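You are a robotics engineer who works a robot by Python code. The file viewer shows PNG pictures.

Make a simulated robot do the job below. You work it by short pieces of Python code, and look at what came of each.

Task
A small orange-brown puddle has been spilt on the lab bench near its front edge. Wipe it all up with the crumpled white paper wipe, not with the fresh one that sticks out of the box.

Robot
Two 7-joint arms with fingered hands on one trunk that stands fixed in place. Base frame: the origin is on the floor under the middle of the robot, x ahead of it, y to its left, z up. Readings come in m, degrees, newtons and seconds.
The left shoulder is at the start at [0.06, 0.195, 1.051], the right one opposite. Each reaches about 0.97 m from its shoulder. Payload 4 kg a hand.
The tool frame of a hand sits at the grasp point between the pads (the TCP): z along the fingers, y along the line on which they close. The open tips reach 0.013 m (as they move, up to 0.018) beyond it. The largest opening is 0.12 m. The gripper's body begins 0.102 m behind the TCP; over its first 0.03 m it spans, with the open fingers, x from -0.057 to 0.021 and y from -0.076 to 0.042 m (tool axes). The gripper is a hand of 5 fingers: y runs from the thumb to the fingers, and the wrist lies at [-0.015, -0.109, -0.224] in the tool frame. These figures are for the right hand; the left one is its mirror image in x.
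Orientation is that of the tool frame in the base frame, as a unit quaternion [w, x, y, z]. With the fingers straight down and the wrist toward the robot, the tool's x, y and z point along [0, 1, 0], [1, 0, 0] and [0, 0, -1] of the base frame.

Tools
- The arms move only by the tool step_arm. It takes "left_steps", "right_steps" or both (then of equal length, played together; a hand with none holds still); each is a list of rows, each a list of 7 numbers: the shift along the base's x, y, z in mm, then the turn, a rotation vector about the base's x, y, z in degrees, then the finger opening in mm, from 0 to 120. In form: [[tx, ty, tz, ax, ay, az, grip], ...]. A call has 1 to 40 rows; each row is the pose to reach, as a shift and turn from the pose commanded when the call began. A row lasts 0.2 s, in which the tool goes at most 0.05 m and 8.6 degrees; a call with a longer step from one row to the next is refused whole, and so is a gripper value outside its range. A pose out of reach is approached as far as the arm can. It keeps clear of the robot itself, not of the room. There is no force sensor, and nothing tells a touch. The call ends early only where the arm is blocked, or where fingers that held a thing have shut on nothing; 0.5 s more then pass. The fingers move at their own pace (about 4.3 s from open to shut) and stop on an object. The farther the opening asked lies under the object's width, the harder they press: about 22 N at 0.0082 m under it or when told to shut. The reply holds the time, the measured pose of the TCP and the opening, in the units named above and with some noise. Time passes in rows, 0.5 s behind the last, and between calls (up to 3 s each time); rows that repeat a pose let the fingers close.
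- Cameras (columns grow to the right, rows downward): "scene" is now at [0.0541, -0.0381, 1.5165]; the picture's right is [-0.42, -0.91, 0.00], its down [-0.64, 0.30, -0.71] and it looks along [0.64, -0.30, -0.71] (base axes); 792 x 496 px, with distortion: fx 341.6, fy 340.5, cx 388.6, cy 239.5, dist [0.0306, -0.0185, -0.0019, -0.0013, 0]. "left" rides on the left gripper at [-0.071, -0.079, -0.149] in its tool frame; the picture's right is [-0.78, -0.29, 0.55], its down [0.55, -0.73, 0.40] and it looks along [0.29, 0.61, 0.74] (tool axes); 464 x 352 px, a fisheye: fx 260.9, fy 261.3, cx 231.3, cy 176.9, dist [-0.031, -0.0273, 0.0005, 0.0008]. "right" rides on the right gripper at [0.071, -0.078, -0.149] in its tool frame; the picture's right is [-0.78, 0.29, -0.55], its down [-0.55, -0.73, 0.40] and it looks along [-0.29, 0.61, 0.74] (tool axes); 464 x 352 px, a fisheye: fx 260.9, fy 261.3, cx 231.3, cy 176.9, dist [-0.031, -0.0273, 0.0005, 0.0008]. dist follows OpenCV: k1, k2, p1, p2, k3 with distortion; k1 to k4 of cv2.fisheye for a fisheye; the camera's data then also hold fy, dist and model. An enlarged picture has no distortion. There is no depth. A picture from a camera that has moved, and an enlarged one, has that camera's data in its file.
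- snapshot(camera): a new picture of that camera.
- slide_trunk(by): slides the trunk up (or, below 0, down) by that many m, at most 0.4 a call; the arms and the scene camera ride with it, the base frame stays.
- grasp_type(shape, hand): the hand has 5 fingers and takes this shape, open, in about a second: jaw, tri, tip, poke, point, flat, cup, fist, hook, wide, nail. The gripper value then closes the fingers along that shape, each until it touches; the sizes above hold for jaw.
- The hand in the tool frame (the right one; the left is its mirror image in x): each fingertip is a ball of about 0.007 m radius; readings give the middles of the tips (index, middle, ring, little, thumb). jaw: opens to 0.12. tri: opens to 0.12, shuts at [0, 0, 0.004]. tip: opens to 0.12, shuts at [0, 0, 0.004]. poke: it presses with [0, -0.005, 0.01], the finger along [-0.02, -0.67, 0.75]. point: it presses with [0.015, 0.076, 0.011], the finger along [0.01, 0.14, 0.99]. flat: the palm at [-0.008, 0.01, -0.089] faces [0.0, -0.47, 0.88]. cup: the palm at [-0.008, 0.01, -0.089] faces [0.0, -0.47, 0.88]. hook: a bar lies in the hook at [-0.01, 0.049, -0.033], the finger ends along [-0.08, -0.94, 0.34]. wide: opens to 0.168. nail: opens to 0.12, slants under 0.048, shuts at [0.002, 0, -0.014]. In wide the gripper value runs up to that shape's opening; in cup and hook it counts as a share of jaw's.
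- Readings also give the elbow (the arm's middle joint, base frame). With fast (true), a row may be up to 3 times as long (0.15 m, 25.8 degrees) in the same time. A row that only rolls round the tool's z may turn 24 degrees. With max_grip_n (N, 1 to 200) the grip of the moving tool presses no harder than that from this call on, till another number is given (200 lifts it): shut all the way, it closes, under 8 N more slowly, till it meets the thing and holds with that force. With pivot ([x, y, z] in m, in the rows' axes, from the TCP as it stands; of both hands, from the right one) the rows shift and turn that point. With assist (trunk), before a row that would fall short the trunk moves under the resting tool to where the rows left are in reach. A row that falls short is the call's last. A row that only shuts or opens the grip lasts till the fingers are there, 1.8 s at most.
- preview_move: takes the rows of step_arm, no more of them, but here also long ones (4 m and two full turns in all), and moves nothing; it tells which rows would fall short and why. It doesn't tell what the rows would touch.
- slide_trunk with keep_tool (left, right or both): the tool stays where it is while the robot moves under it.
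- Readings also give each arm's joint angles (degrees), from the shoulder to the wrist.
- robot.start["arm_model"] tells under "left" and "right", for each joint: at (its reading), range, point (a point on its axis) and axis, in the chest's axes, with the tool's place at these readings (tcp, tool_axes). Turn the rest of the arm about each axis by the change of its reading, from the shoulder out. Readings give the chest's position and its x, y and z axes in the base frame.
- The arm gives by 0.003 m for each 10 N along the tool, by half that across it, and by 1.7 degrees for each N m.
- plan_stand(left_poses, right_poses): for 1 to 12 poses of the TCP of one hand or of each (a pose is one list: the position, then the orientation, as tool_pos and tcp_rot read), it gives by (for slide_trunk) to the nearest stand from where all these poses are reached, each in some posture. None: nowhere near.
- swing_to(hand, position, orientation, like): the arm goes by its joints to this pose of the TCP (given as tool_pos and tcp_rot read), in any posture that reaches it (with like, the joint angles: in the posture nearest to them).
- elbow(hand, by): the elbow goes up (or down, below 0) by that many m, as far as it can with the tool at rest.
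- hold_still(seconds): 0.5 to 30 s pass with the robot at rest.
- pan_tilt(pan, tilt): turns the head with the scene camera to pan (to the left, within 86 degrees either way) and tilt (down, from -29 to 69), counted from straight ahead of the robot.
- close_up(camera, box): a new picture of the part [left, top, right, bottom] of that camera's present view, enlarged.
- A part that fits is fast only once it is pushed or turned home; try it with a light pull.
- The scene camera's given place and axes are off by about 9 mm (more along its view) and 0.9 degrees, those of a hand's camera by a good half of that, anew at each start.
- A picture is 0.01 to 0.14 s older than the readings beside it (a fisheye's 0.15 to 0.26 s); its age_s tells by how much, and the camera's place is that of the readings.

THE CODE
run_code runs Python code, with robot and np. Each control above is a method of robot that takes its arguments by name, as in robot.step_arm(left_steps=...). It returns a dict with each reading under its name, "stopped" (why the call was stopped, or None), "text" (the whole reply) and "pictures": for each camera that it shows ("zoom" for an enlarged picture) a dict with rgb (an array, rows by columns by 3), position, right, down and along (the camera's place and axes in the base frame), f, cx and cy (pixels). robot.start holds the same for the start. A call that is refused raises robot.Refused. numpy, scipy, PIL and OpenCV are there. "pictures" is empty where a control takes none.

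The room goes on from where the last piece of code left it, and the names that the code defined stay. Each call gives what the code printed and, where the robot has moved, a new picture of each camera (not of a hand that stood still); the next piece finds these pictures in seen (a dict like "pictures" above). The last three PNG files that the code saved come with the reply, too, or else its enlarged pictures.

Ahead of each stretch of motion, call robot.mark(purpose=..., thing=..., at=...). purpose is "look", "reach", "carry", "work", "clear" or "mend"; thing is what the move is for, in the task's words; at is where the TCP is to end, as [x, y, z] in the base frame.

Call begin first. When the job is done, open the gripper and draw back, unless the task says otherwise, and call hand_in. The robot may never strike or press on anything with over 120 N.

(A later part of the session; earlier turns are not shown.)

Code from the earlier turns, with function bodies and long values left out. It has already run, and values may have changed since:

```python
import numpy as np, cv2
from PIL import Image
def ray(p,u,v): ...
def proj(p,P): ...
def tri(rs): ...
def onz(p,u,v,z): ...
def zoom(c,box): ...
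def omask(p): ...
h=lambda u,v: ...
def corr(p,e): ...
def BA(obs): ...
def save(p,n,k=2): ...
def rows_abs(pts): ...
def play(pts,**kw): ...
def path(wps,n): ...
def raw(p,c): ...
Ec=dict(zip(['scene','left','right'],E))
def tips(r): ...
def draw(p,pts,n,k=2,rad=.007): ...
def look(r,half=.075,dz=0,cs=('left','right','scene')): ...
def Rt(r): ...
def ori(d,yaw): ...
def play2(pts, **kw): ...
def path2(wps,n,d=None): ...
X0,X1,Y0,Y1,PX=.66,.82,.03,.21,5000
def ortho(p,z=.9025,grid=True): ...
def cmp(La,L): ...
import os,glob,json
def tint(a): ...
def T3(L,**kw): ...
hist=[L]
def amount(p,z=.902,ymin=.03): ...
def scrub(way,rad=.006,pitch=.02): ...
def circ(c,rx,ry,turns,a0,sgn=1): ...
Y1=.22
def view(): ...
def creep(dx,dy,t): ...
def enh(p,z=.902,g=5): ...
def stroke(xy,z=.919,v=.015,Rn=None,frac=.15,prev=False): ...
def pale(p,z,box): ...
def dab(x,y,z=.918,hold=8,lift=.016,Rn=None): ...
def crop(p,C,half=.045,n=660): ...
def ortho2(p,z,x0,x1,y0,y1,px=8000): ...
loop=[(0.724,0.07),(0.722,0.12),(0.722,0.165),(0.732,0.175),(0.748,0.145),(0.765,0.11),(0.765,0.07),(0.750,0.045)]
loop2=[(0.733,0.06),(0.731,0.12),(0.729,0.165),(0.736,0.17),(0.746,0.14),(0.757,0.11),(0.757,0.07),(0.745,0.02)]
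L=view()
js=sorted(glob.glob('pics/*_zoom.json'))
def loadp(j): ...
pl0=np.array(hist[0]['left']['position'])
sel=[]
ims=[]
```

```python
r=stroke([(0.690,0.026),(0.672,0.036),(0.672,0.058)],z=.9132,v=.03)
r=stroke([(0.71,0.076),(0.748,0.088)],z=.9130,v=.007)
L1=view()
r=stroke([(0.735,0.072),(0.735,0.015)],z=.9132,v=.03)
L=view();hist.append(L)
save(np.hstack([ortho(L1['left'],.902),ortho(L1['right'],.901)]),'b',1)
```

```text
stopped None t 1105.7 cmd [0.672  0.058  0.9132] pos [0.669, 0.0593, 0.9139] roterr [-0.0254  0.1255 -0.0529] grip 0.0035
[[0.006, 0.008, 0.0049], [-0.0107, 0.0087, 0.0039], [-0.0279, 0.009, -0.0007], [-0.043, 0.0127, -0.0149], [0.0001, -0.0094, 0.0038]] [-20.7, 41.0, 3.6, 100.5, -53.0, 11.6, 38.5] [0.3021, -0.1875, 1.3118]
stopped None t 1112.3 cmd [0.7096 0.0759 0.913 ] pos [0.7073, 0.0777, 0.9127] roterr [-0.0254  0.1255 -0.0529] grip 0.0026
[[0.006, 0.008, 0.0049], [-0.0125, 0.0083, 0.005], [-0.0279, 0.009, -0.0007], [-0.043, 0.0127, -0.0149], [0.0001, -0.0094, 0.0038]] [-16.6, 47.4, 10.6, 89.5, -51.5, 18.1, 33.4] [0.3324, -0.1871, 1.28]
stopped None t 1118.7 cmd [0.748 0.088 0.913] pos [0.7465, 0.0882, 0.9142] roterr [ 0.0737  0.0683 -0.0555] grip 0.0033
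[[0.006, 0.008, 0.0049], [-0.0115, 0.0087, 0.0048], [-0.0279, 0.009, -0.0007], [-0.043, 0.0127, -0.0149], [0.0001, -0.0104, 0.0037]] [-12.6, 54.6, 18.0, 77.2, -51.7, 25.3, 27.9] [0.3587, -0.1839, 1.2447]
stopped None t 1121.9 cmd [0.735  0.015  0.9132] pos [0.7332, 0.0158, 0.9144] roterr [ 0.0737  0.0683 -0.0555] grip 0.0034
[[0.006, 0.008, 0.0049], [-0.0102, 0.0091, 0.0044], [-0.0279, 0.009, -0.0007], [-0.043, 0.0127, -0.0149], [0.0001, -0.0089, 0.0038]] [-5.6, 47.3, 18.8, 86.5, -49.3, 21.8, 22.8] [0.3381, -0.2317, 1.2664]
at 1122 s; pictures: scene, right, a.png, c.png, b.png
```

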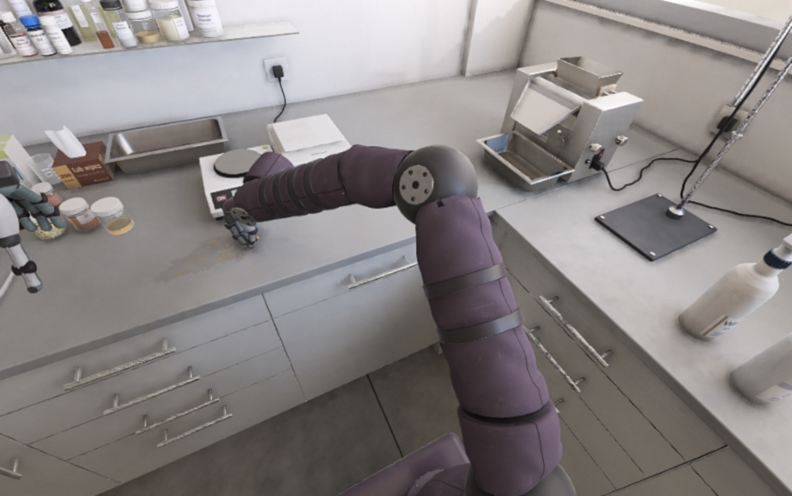

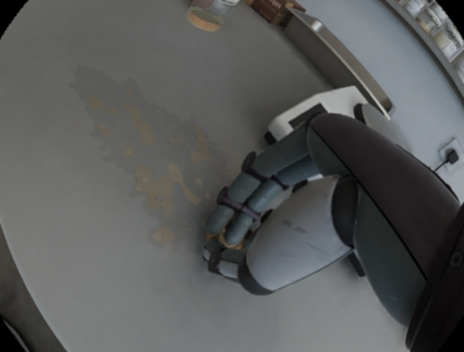

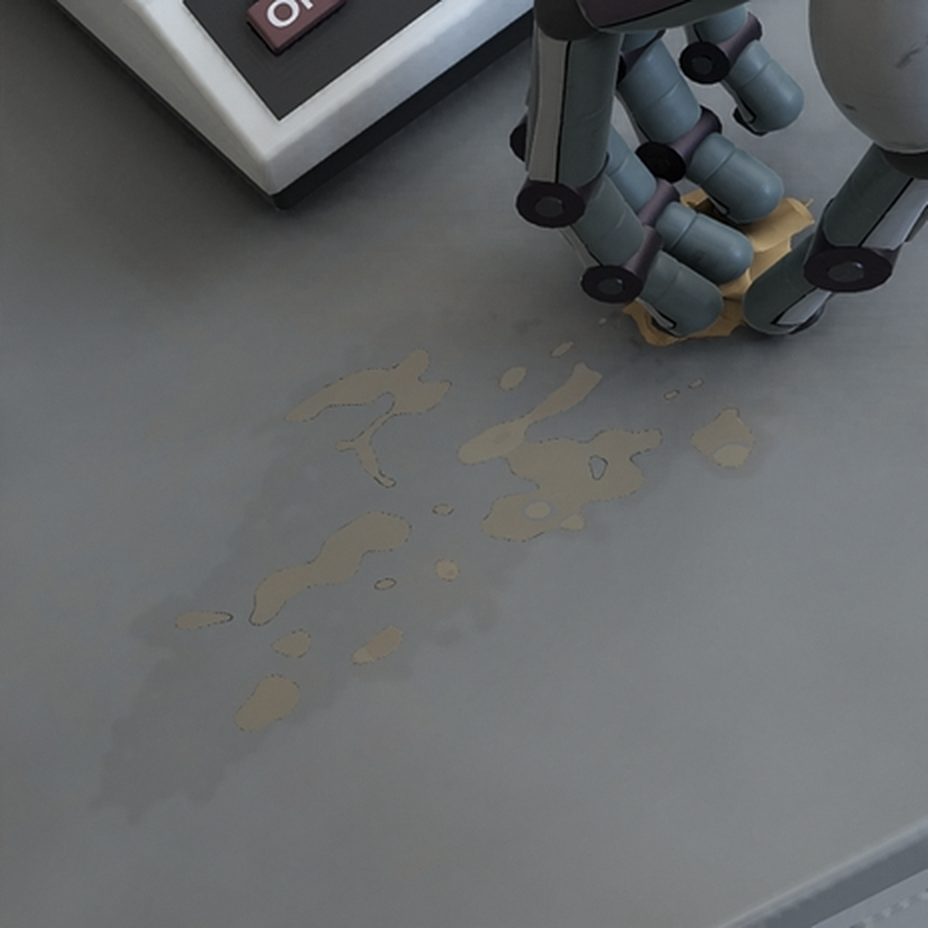

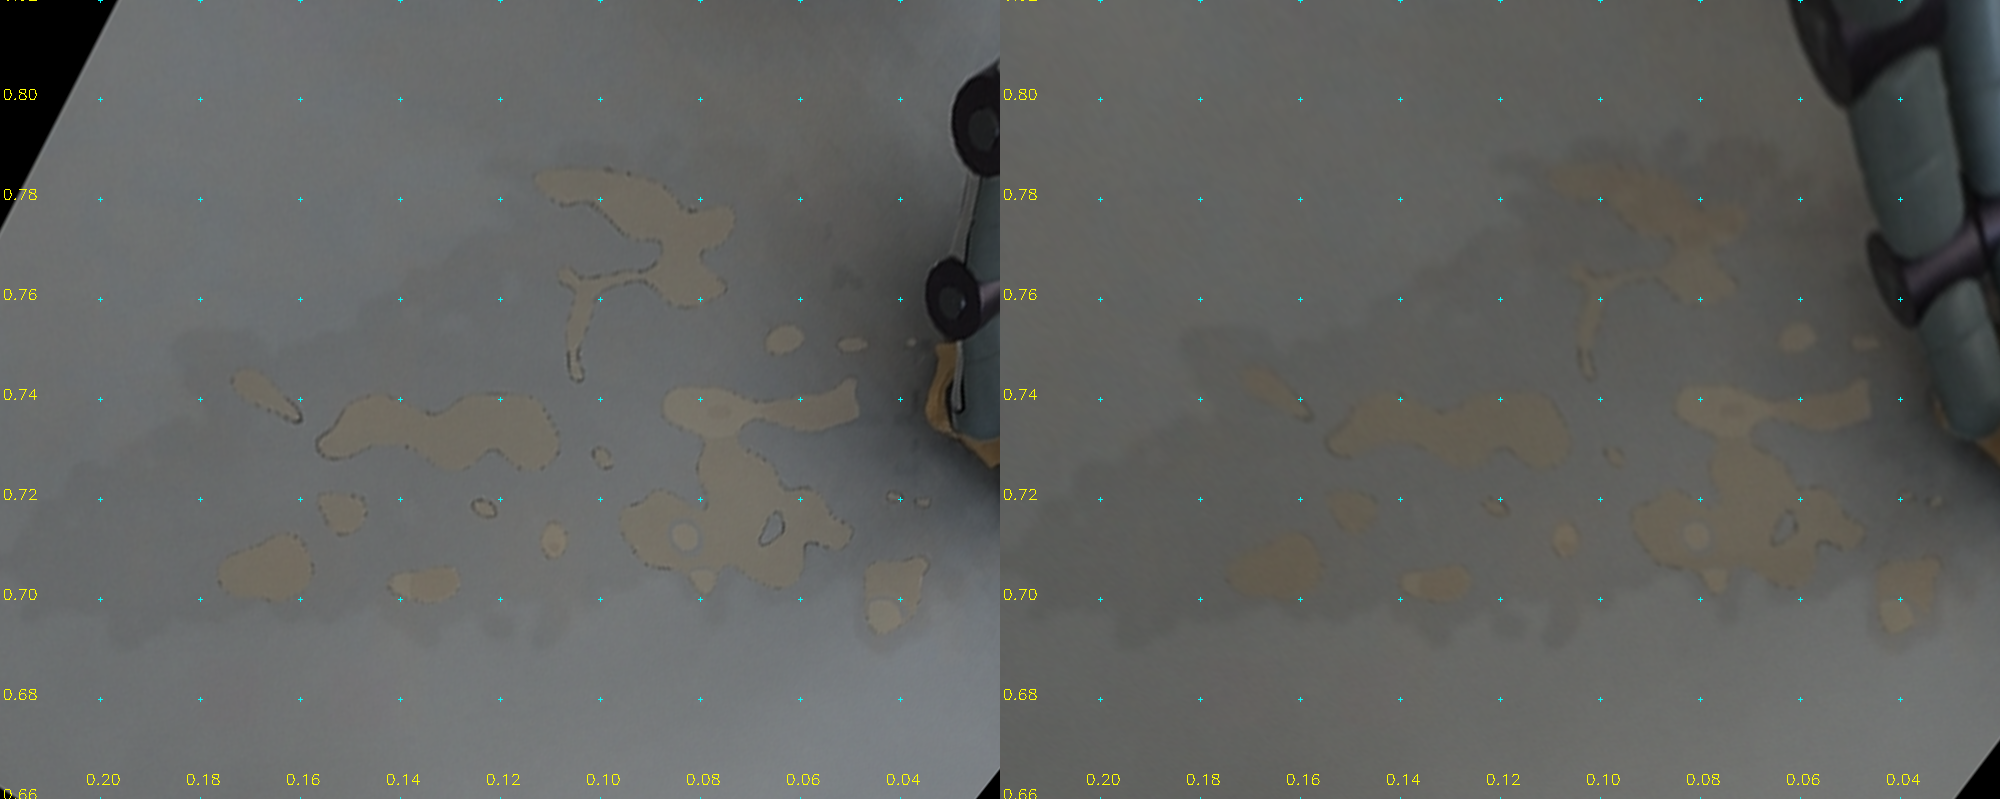

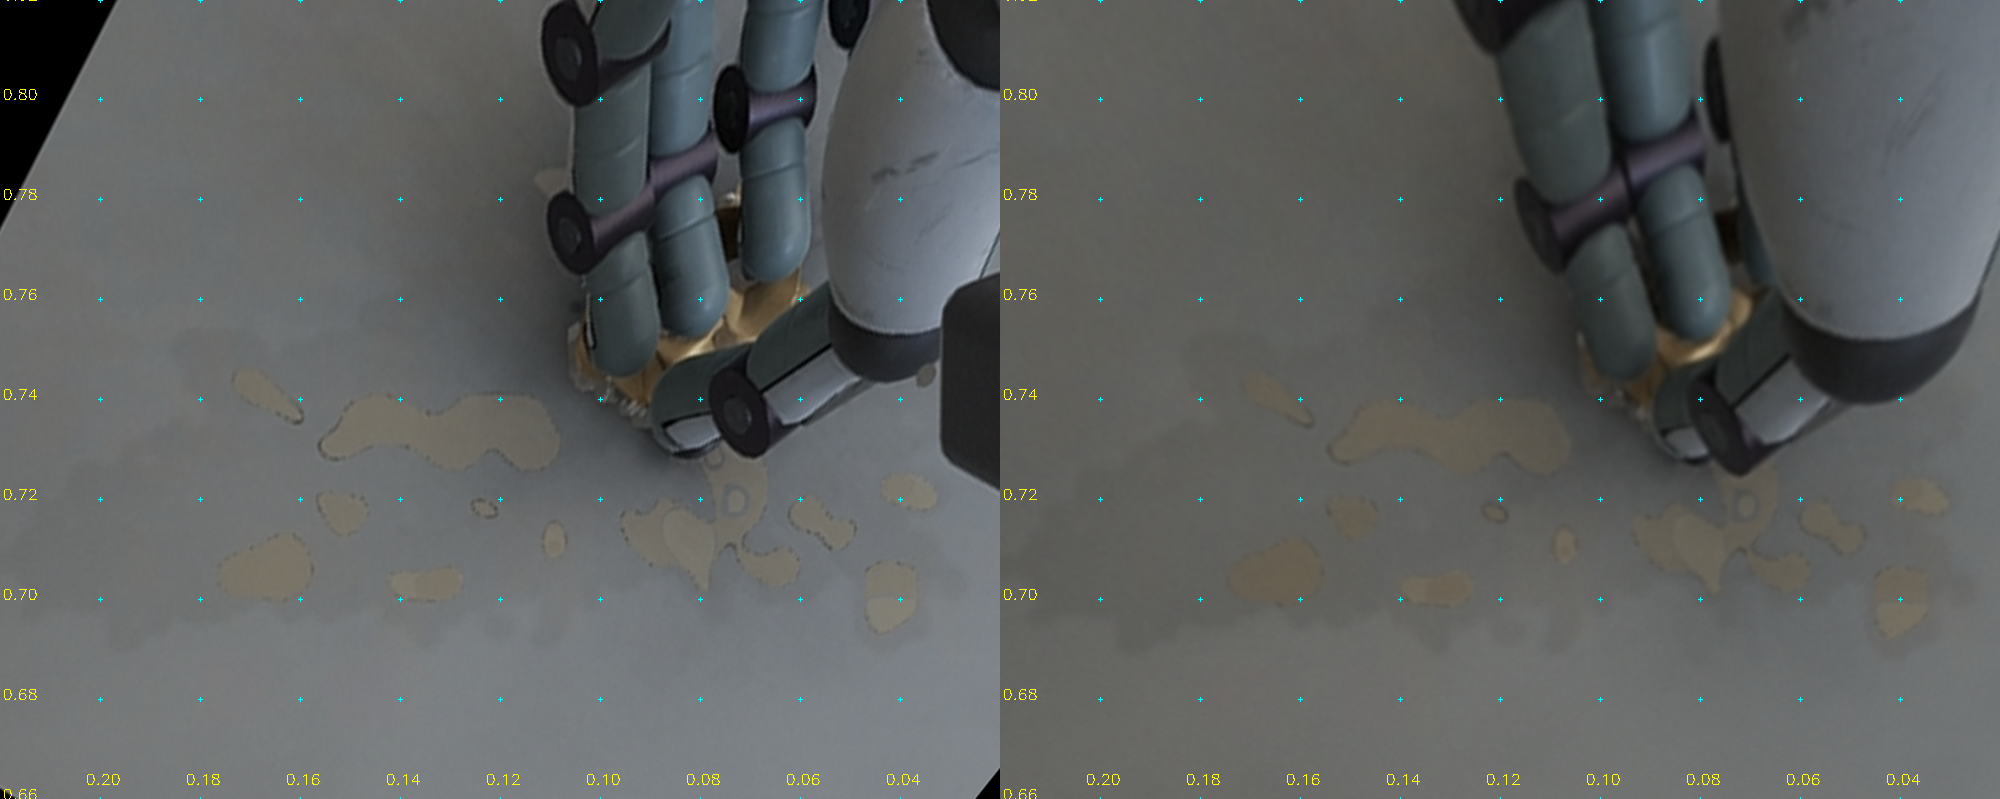

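```python
from scipy import ndimage as ndi
def comps(p,z=.902):
    a=cv2.GaussianBlur(ortho(p,z,False).astype(np.float32),(0,0),1.5)
    lin=(a/255)**2.2+1e-4
    rb=np.log(lin[...,0]/lin[...,2]);val=a.sum(2)>200
    d=rb-np.median(rb[val]);m=(d>.17)&val
    lab,n=ndi.label(m);out=[]
    for i in range(1,n+1):
        mm=lab==i
        if mm.sum()<25*60: continue
        core=ndi.binary_erosion(mm,iterations=6)
        if core.sum()<50: continue
        ring=ndi.binary_dilation(mm,iterations=20)&~ndi.binary_dilation(m,iterations=8)&val
        ratio=np.median(lin[core],0)/np.median(lin[ring],0)
        cy,cx=ndi.center_of_mass(mm)
        out.append((round(mm.sum()/25),round(X1-cy/PX,3),round(Y1-cx/PX,3),[round(float(x),2) for x in ratio]))
    return [(a,float(b),float(c),d) for a,b,c,d in out]
for j in ('005','060','091'):
    print(j,comps(corr(loadp('pics/%s_zoom.json'%j),Ec['left'])))
for i in [0,1,2,3,4,7,12,16,17,19,20,21,23,24,25,26]:
    print(i,comps(hist[i]['left']))
```

```text
005 [(2460, 0.737, 0.11, [1.46, 0.71, 0.3])]
060 [(4382, 0.735, 0.105, [1.19, 0.79, 0.51])]
091 [(4501, 0.735, 0.097, [1.02, 0.69, 0.45]), (98, 0.76, 0.126, [1.12, 0.75, 0.46]), (102, 0.705, 0.135, [1.2, 0.98, 0.75])]
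0 [(4883, 0.744, 0.091, [1.29, 1.04, 0.77])]
1 [(2640, 0.74, 0.096, [1.3, 1.06, 0.81]), (226, 0.775, 0.103, [1.32, 1.06, 0.8]), (98, 0.762, 0.124, [1.16, 0.77, 0.5]), (1295, 0.743, 0.042, [2.26, 1.7, 0.73]), (449, 0.719, 0.171, [1.24, 1.03, 0.79])]
2 [(68, 0.804, 0.055, [1.04, 1.0, 0.96]), (1541, 0.775, 0.046, [2.16, 1.63, 0.77]), (462, 0.781, 0.082, [1.32, 1.1, 0.87]), (154, 0.749, 0.101, [1.25, 1.02, 0.77]), (691, 0.718, 0.171, [1.24, 1.03, 0.79]), (478, 0.727, 0.105, [1.19, 0.98, 0.76])]
3 [(378, 0.773, 0.073, [1.29, 1.04, 0.82]), (1045, 0.739, 0.039, [2.41, 1.46, 0.65]), (80, 0.739, 0.151, [1.27, 1.02, 0.77]), (396, 0.725, 0.09, [1.18, 0.97, 0.75]), (490, 0.715, 0.178, [1.21, 1.0, 0.76])]
4 [(80, 0.786, 0.057, [1.03, 0.99, 0.95]), (327, 0.772, 0.096, [1.24, 1.05, 0.83]), (162, 0.762, 0.076, [1.29, 1.04, 0.79]), (825, 0.75, 0.039, [2.64, 1.61, 0.73]), (73, 0.742, 0.154, [1.23, 1.0, 0.76]), (271, 0.728, 0.118, [1.27, 1.13, 0.89]), (488, 0.717, 0.186, [1.21, 1.03, 0.8])]
7 [(92, 0.781, 0.092, [1.22, 1.06, 0.87]), (812, 0.734, 0.034, [2.25, 1.37, 0.62]), (177, 0.718, 0.112, [1.24, 1.05, 0.82]), (386, 0.711, 0.176, [1.2, 1.03, 0.81])]
12 [(73, 0.785, 0.067, [0.99, 0.98, 0.94]), (479, 0.767, 0.095, [1.23, 1.08, 0.89]), (1080, 0.747, 0.042, [2.5, 1.47, 0.63]), (612, 0.725, 0.162, [1.19, 1.05, 0.83]), (174, 0.715, 0.078, [1.18, 1.03, 0.82]), (106, 0.705, 0.13, [1.14, 1.01, 0.82])]
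16 [(410, 0.778, 0.098, [1.17, 1.03, 0.82]), (256, 0.748, 0.054, [1.03, 0.72, 0.49]), (704, 0.738, 0.103, [1.15, 1.02, 0.82]), (222, 0.737, 0.14, [1.18, 1.03, 0.83]), (184, 0.732, 0.169, [1.16, 1.02, 0.81]), (94, 0.712, 0.124, [1.14, 1.02, 0.82])]
17 [(426, 0.778, 0.099, [1.16, 1.02, 0.82]), (140, 0.75, 0.023, [1.46, 0.83, 0.36]), (346, 0.748, 0.055, [1.21, 0.95, 0.7]), (967, 0.736, 0.099, [1.15, 1.01, 0.82]), (276, 0.737, 0.14, [1.15, 1.01, 0.81]), (186, 0.732, 0.169, [1.16, 1.01, 0.81]), (92, 0.712, 0.124, [1.13, 1.0, 0.81])]
19 [(431, 0.778, 0.099, [1.26, 1.11, 0.89]), (1158, 0.753, 0.047, [2.94, 1.84, 0.83]), (81, 0.766, 0.075, [1.32, 1.18, 0.96]), (1091, 0.732, 0.1, [1.14, 1.0, 0.81]), (316, 0.737, 0.14, [1.15, 1.0, 0.8]), (191, 0.732, 0.169, [1.16, 1.01, 0.81]), (75, 0.713, 0.123, [1.13, 1.0, 0.81])]
20 [(460, 0.778, 0.099, [1.28, 1.12, 0.95]), (1642, 0.744, 0.166, [3.03, 2.1, 1.03]), (69, 0.761, 0.077, [1.32, 1.19, 1.05]), (109, 0.751, 0.059, [1.67, 1.43, 1.13]), (1247, 0.735, 0.103, [1.11, 0.99, 0.81])]
21 [(433, 0.776, 0.099, [1.2, 1.04, 0.85]), (487, 0.752, 0.052, [2.81, 1.8, 0.9]), (123, 0.749, 0.104, [1.19, 1.05, 0.85]), (1721, 0.732, 0.122, [1.21, 1.07, 0.86])]
23 [(1088, 0.771, 0.09, [1.22, 1.07, 0.88]), (1094, 0.729, 0.101, [1.22, 1.07, 0.86]), (182, 0.729, 0.142, [1.18, 1.04, 0.84]), (98, 0.725, 0.166, [1.18, 1.04, 0.83])]
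24 [(574, 0.777, 0.084, [1.25, 1.08, 0.89]), (181, 0.76, 0.083, [1.23, 1.1, 0.89]), (1898, 0.732, 0.106, [1.27, 1.12, 0.89])]
25 [(822, 0.772, 0.084, [1.23, 1.09, 0.89]), (83, 0.739, 0.056, [1.4, 1.29, 1.14]), (544, 0.734, 0.129, [1.18, 1.04, 0.84]), (531, 0.712, 0.074, [1.27, 1.07, 0.84]), (184, 0.706, 0.166, [1.18, 1.04, 0.82]), (82, 0.703, 0.135, [1.25, 1.08, 0.88])]
26 [(592, 0.772, 0.092, [1.19, 1.04, 0.84]), (66, 0.741, 0.167, [1.17, 1.02, 0.82]), (1029, 0.722, 0.072, [1.3, 1.15, 0.9]), (521, 0.734, 0.13, [1.17, 1.03, 0.82]), (64, 0.718, 0.152, [1.17, 1.03, 0.83]), (199, 0.706, 0.166, [1.19, 1.02, 0.81]), (142, 0.702, 0.041, [1.15, 0.99, 0.78]), (86, 0.703, 0.135, [1.19, 1.01, 0.8])]
at 1122 s; pictures: none, as the robot has not moved
```

```python
r=stroke([(0.73,0.014),(0.695,0.012),(0.680,0.03)],z=.9157,v=.025)
r=stroke([(0.682,0.06),(0.686,0.10),(0.684,0.185),(0.697,0.198),(0.710,0.185),(0.710,0.12),(0.708,0.06),(0.708,0.02)],z=.9157,v=.007)
L=view();hist.append(L);print(comps(L['left']))
```

```text
stopped None t 1125.2 cmd [0.68   0.03   0.9157] pos [0.6784, 0.0293, 0.9157] roterr [ 0.0318  0.2246 -0.0481] grip 0.0034
[[0.006, 0.008, 0.0049], [-0.0102, 0.0091, 0.0044], [-0.0279, 0.009, -0.0007], [-0.043, 0.0127, -0.0149], [0.0001, -0.0089, 0.0038]] [-15.0, 39.9, 7.6, 100.0, -50.9, 13.1, 32.7] [0.3047, -0.2108, 1.3081]
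stopped None t 1132.9 cmd [0.6845 0.081  0.9157] pos [0.6817, 0.0793, 0.9161] roterr [-0.0254  0.1255 -0.0529] grip 0.0034
[[0.006, 0.008, 0.0049], [-0.0102, 0.0091, 0.0044], [-0.0279, 0.009, -0.0007], [-0.043, 0.0127, -0.0149], [0.0001, -0.0089, 0.0038]] [-20.5, 44.1, 6.0, 95.8, -53.5, 14.5, 38.8] [0.3133, -0.1778, 1.2972]
stopped None t 1140.6 cmd [0.6854 0.1328 0.9157] pos [0.6844, 0.1313, 0.9158] roterr [-0.0254  0.1255 -0.0529] grip 0.0034
[[0.006, 0.008, 0.0049], [-0.0102, 0.0091, 0.0044], [-0.0279, 0.009, -0.0007], [-0.043, 0.0127, -0.0149], [0.0001, -0.0089, 0.0038]] [-25.7, 48.7, 4.9, 90.2, -53.2, 16.7, 42.1] [0.3221, -0.1435, 1.2872]
stopped None t 1148.3 cmd [0.684  0.1847 0.9157] pos [0.6823, 0.1847, 0.9157] roterr [-0.0254  0.1255 -0.0529] grip 0.0034
[[0.006, 0.008, 0.0049], [-0.0102, 0.0091, 0.0044], [-0.0279, 0.009, -0.0007], [-0.043, 0.0127, -0.0149], [0.0001, -0.0089, 0.0038]] [-29.9, 53.7, 5.2, 83.6, -52.7, 19.9, 44.3] [0.3225, -0.1102, 1.2722]
stopped None t 1156.0 cmd [0.71   0.1722 0.9157] pos [0.7067, 0.1735, 0.9158] roterr [-0.0254  0.1255 -0.0529] grip 0.0034
[[0.006, 0.008, 0.0049], [-0.0102, 0.0091, 0.0044], [-0.0279, 0.009, -0.0007], [-0.043, 0.0127, -0.0149], [0.0001, -0.0089, 0.0038]] [-25.0, 55.8, 10.3, 78.6, -52.9, 23.2, 39.7] [0.3388, -0.1212, 1.2524]
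stopped None t 1163.8 cmd [0.71   0.1203 0.9157] pos [0.7078, 0.1221, 0.9165] roterr [ 0.0165 -0.0308 -0.0602] grip 0.0034
[[0.006, 0.008, 0.0049], [-0.0102, 0.0091, 0.0044], [-0.0279, 0.009, -0.0007], [-0.043, 0.0127, -0.0149], [0.0001, -0.0089, 0.0038]] [-20.8, 50.9, 10.1, 84.8, -51.8, 20.4, 36.3] [0.3372, -0.1578, 1.2692]
stopped None t 1171.5 cmd [0.7081 0.0698 0.9157] pos [0.7075, 0.0692, 0.9163] roterr [ 0.0165 -0.0308 -0.0602] grip 0.0034
[[0.006, 0.008, 0.0049], [-0.0102, 0.0091, 0.0044], [-0.0279, 0.009, -0.0007], [-0.043, 0.0127, -0.0149], [0.0001, -0.0089, 0.0038]] [-15.7, 46.5, 11.0, 90.0, -50.5, 18.2, 31.9] [0.3293, -0.1892, 1.2822]
stopped None t 1178.8 cmd [0.708  0.02   0.9157] pos [0.7057, 0.0205, 0.916] roterr [ 0.0165 -0.0308 -0.0602] grip 0.0034
[[0.006, 0.008, 0.0049], [-0.0102, 0.0091, 0.0044], [-0.0279, 0.009, -0.0007], [-0.043, 0.0127, -0.0149], [0.0001, -0.0089, 0.0038]] [-9.8, 43.1, 13.4, 93.5, -48.8, 17.4, 26.6] [0.322, -0.2222, 1.2859]
[(694, 0.773, 0.087, [1.21, 1.07, 0.87]), (178, 0.76, 0.104, [1.19, 1.06, 0.87]), (489, 0.751, 0.053, [1.34, 1.16, 0.95]), (124, 0.738, 0.065, [1.2, 1.09, 0.91]), (364, 0.717, 0.116, [1.2, 1.04, 0.83]), (807, 0.716, 0.071, [1.23, 1.09, 0.88])]
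at 1179 s; pictures: scene, right, a.png, b.png, c.png
```

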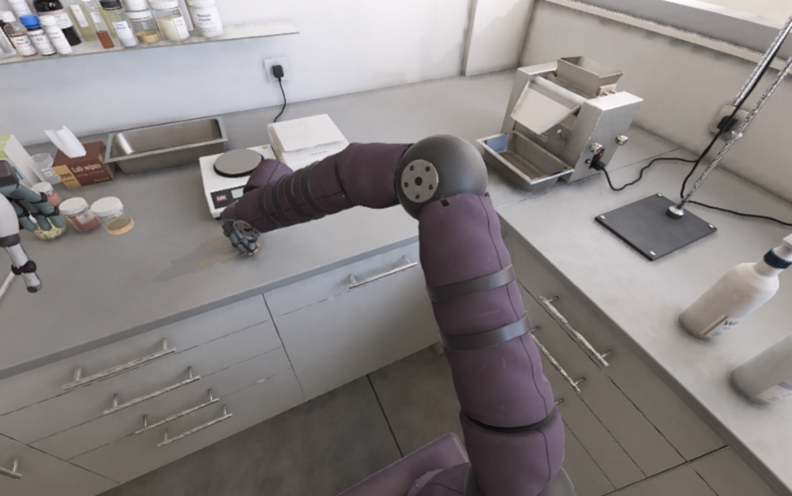

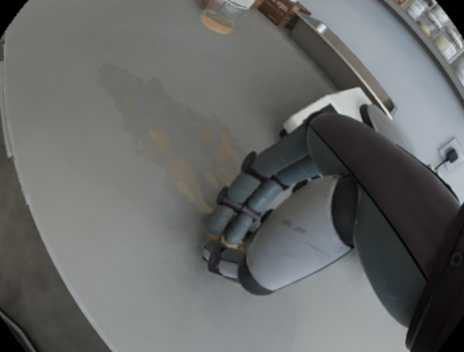

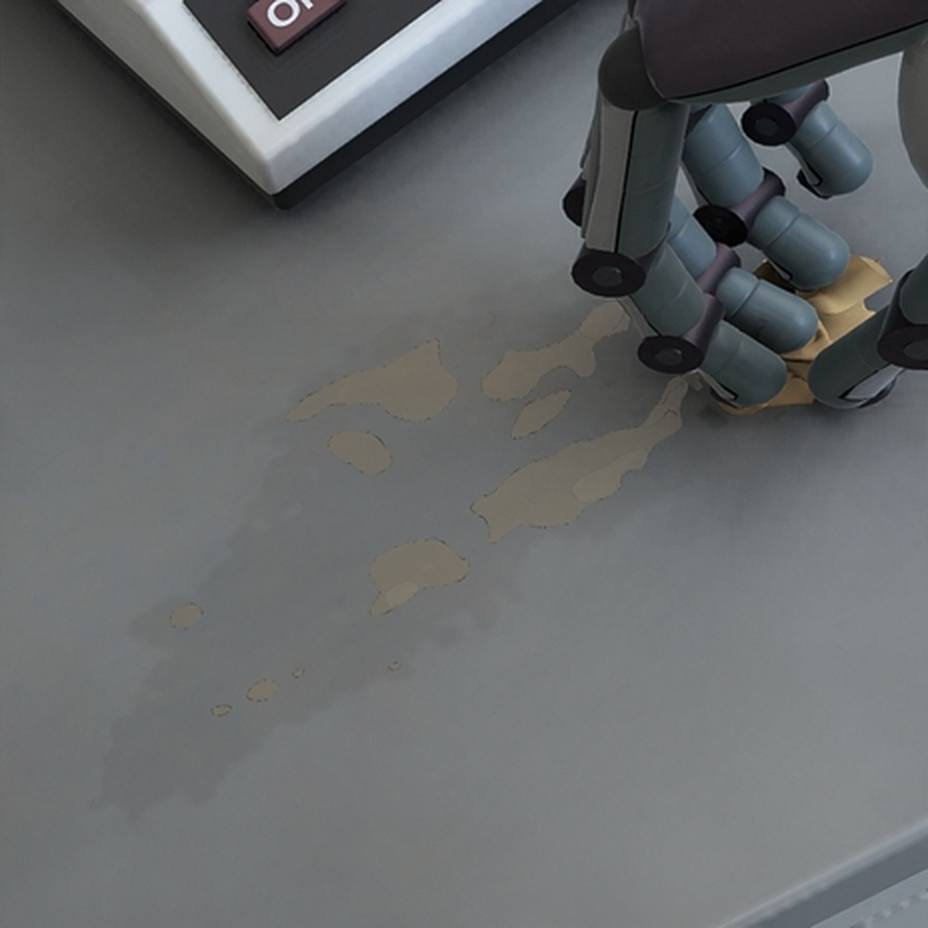

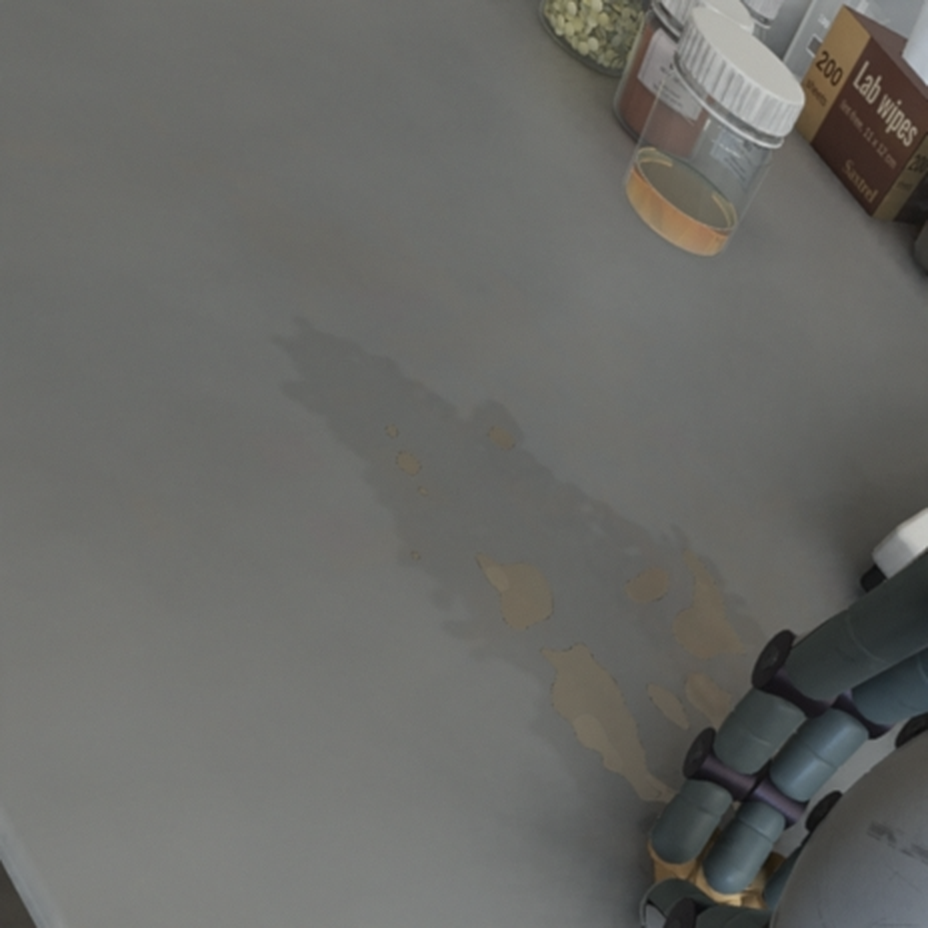

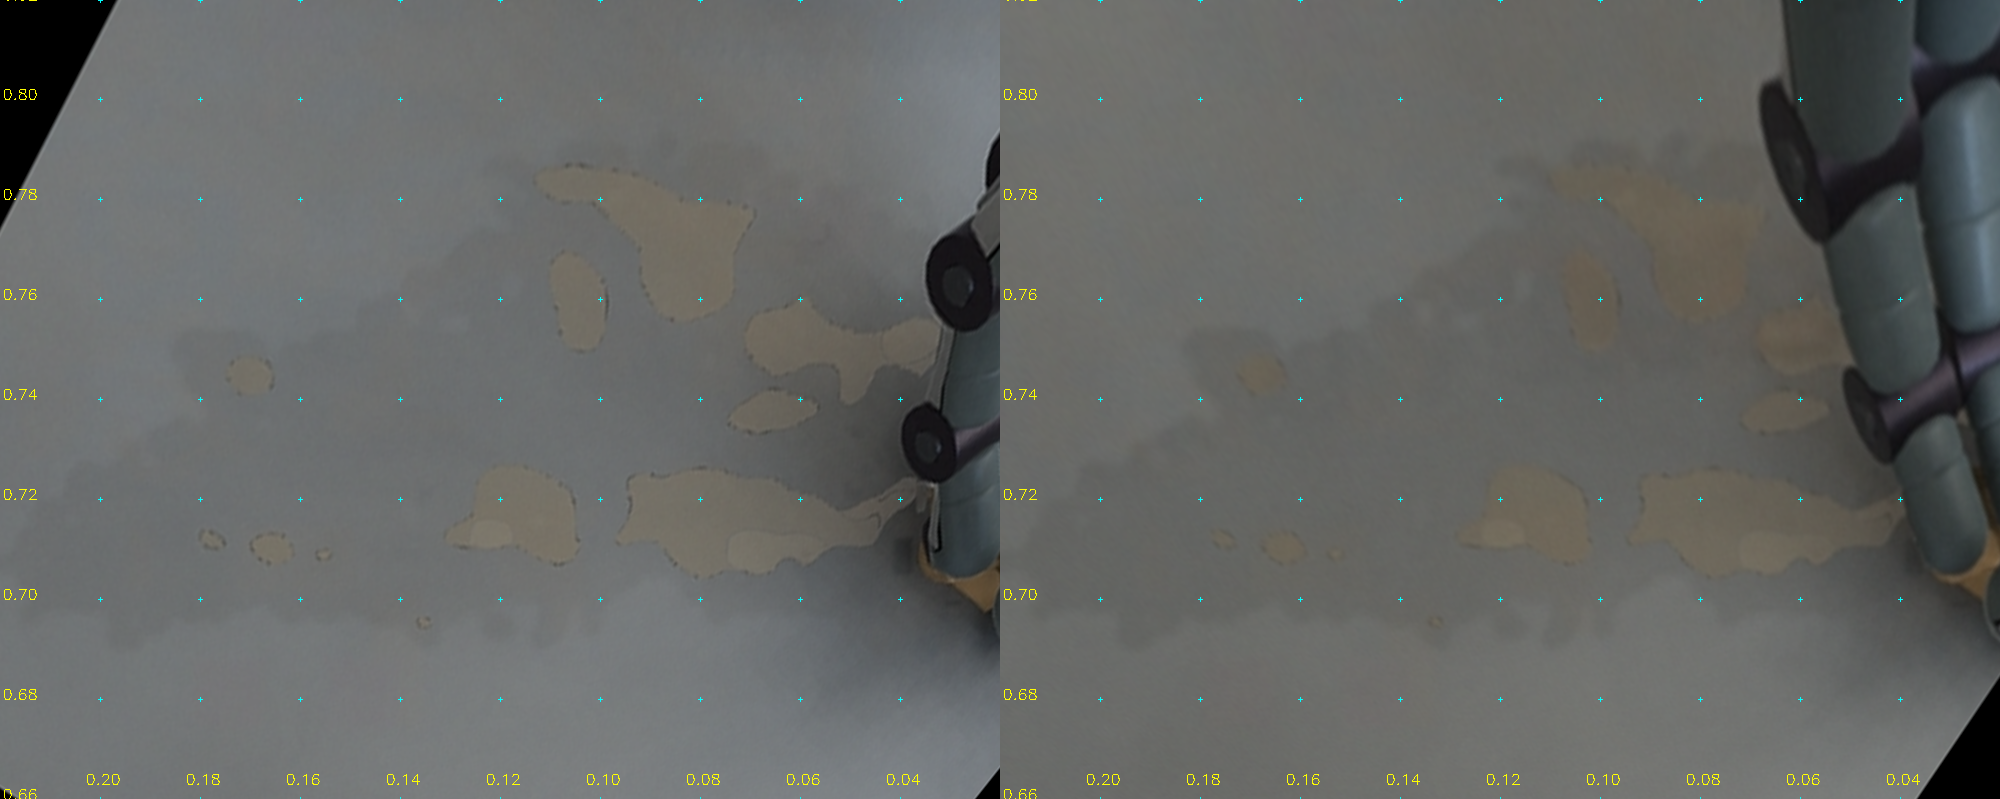

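```python
La=L
robot.hold_still(seconds=30);robot.hold_still(seconds=30)
L=view();hist.append(L);print(comps(L['left']))
save(np.hstack([enh(La['left']),enh(L['left'])]),'a',1)
```

```text
[(714, 0.773, 0.086, [1.22, 1.08, 0.88]), (157, 0.76, 0.104, [1.19, 1.06, 0.86]), (667, 0.748, 0.054, [1.28, 1.12, 0.91]), (364, 0.717, 0.116, [1.2, 1.04, 0.83]), (865, 0.715, 0.071, [1.18, 1.04, 0.84])]
at 1239 s; pictures: scene, b.png, c.png, a.png
```

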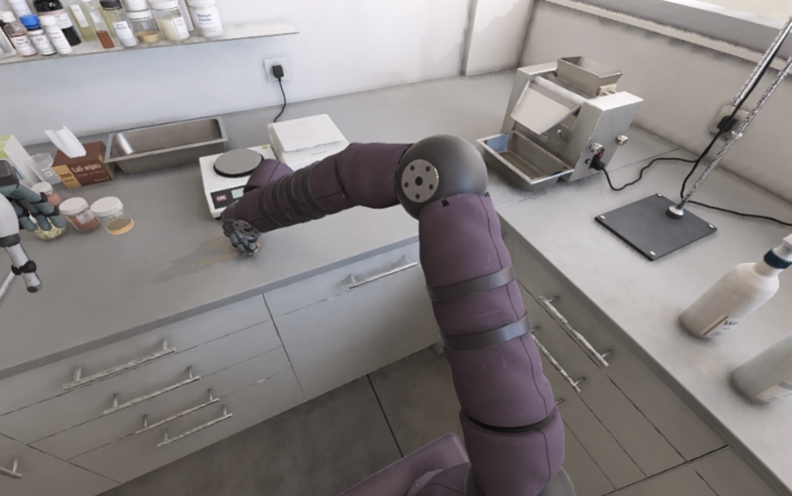

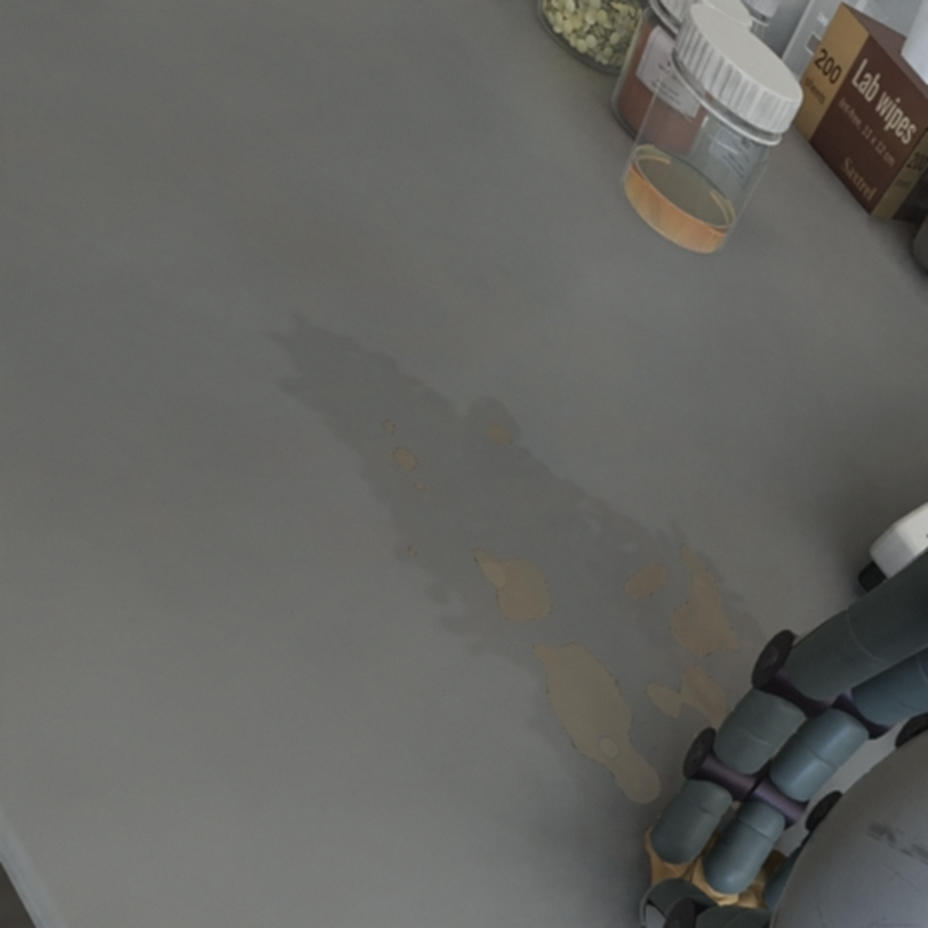

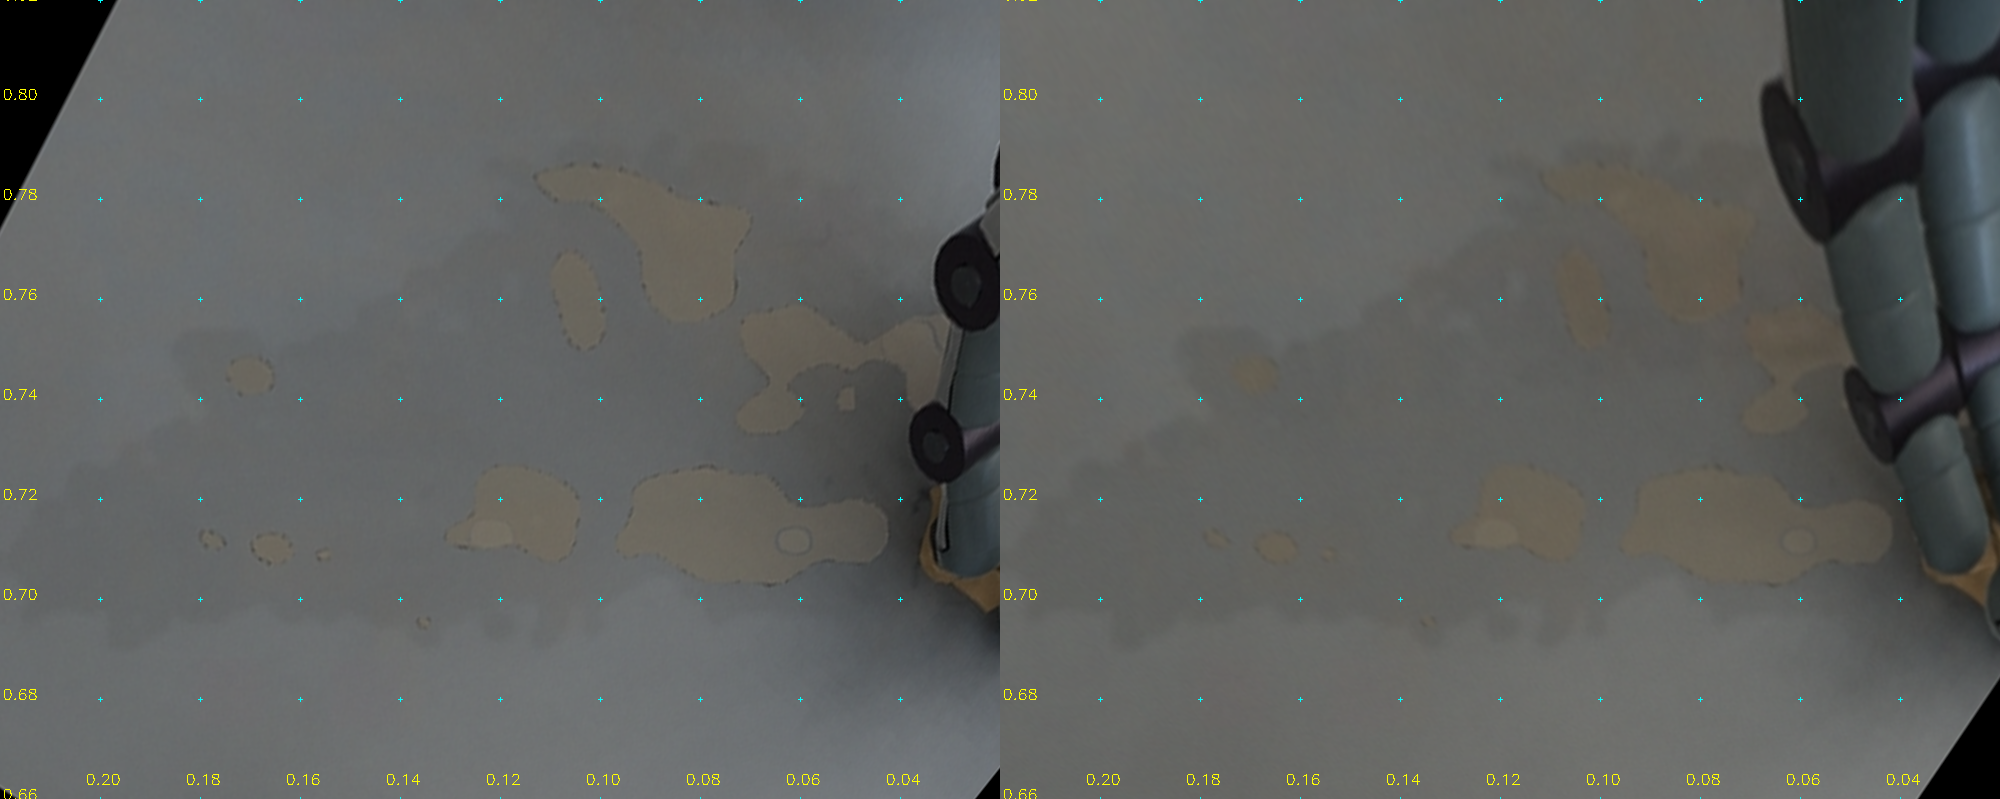

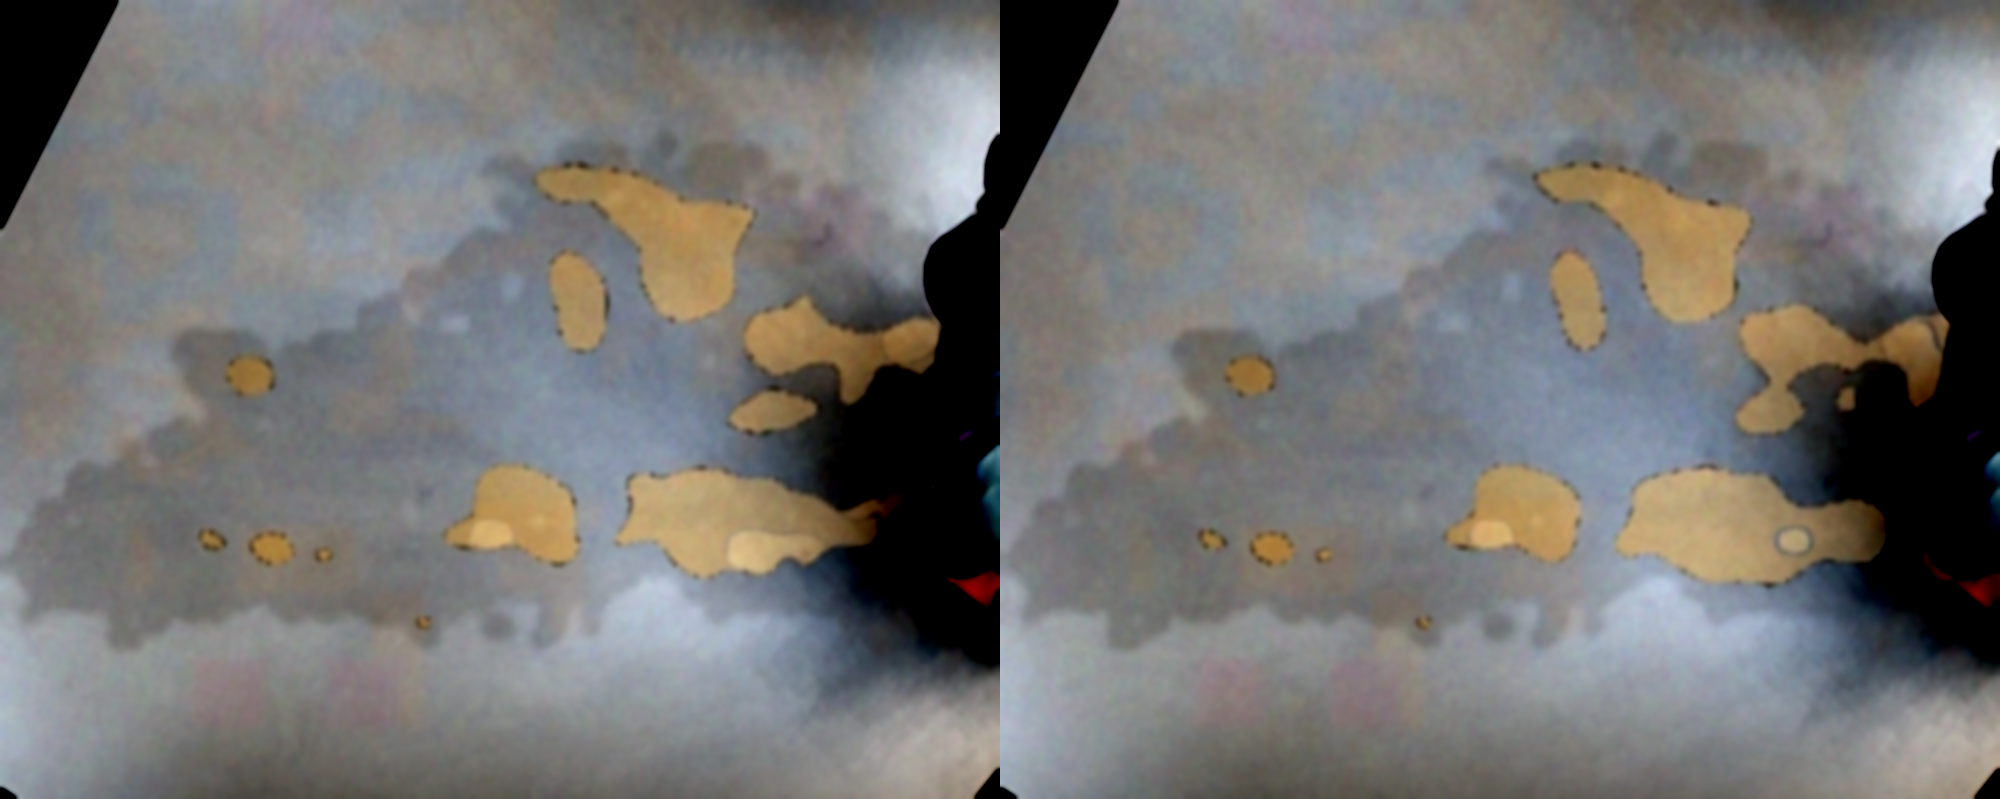

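```python
r=stroke([(0.707,0.035),(0.706,0.055)],z=.9157,v=.02)
robot.mark(purpose='work',thing='let the crumpled paper wipe soak up the puddle',at=[.706,.0,.965])
r=play2(path2([[.706,.055,.93,0,0,0,2],[.706,.045,.95,0,0,0,10],[.706,.0,.965,0,0,0,30]],16,d=[0,.03,.06,.11]))
def wide(cs=('left','scene')):
    Lw=look([.735,.075,.903],half=.105,cs=cs)
    save(np.hstack([ortho2(Lw[c],.902,.66,.81,-.03,.19,px=4500) for c in Lw]),'c',1);return Lw
W0=wide(('left','right'))
```

```text
stopped None t 1240.9 cmd [0.706  0.055  0.9157] pos [0.7054, 0.0533, 0.9152] roterr [-0.0254  0.1255 -0.0529] grip 0.0034
[[0.006, 0.008, 0.0049], [-0.0102, 0.0091, 0.0044], [-0.0279, 0.009, -0.0007], [-0.043, 0.0127, -0.0149], [0.0001, -0.0089, 0.0038]] [-14.5, 45.3, 11.0, 91.3, -49.3, 17.7, 30.1] [0.3273, -0.2003, 1.2843]
stopped None t 1244.5 cmd [0.706 0.    0.965] pos [0.7054, 0.0007, 0.967] roterr [-0.0826  0.0264 -0.0577] grip 0.0292
[[0.0054, 0.0225, 0.0049], [-0.0106, 0.0218, 0.0043], [-0.0279, 0.0221, 0.0003], [-0.0432, 0.0255, -0.0142], [0.0003, -0.0227, 0.0043]] [-4.8, 39.0, 21.1, 91.8, -45.1, 24.8, 20.8] [0.3066, -0.248, 1.2981]
at 1244 s; pictures: scene, right, a.png, b.png, c.png
```

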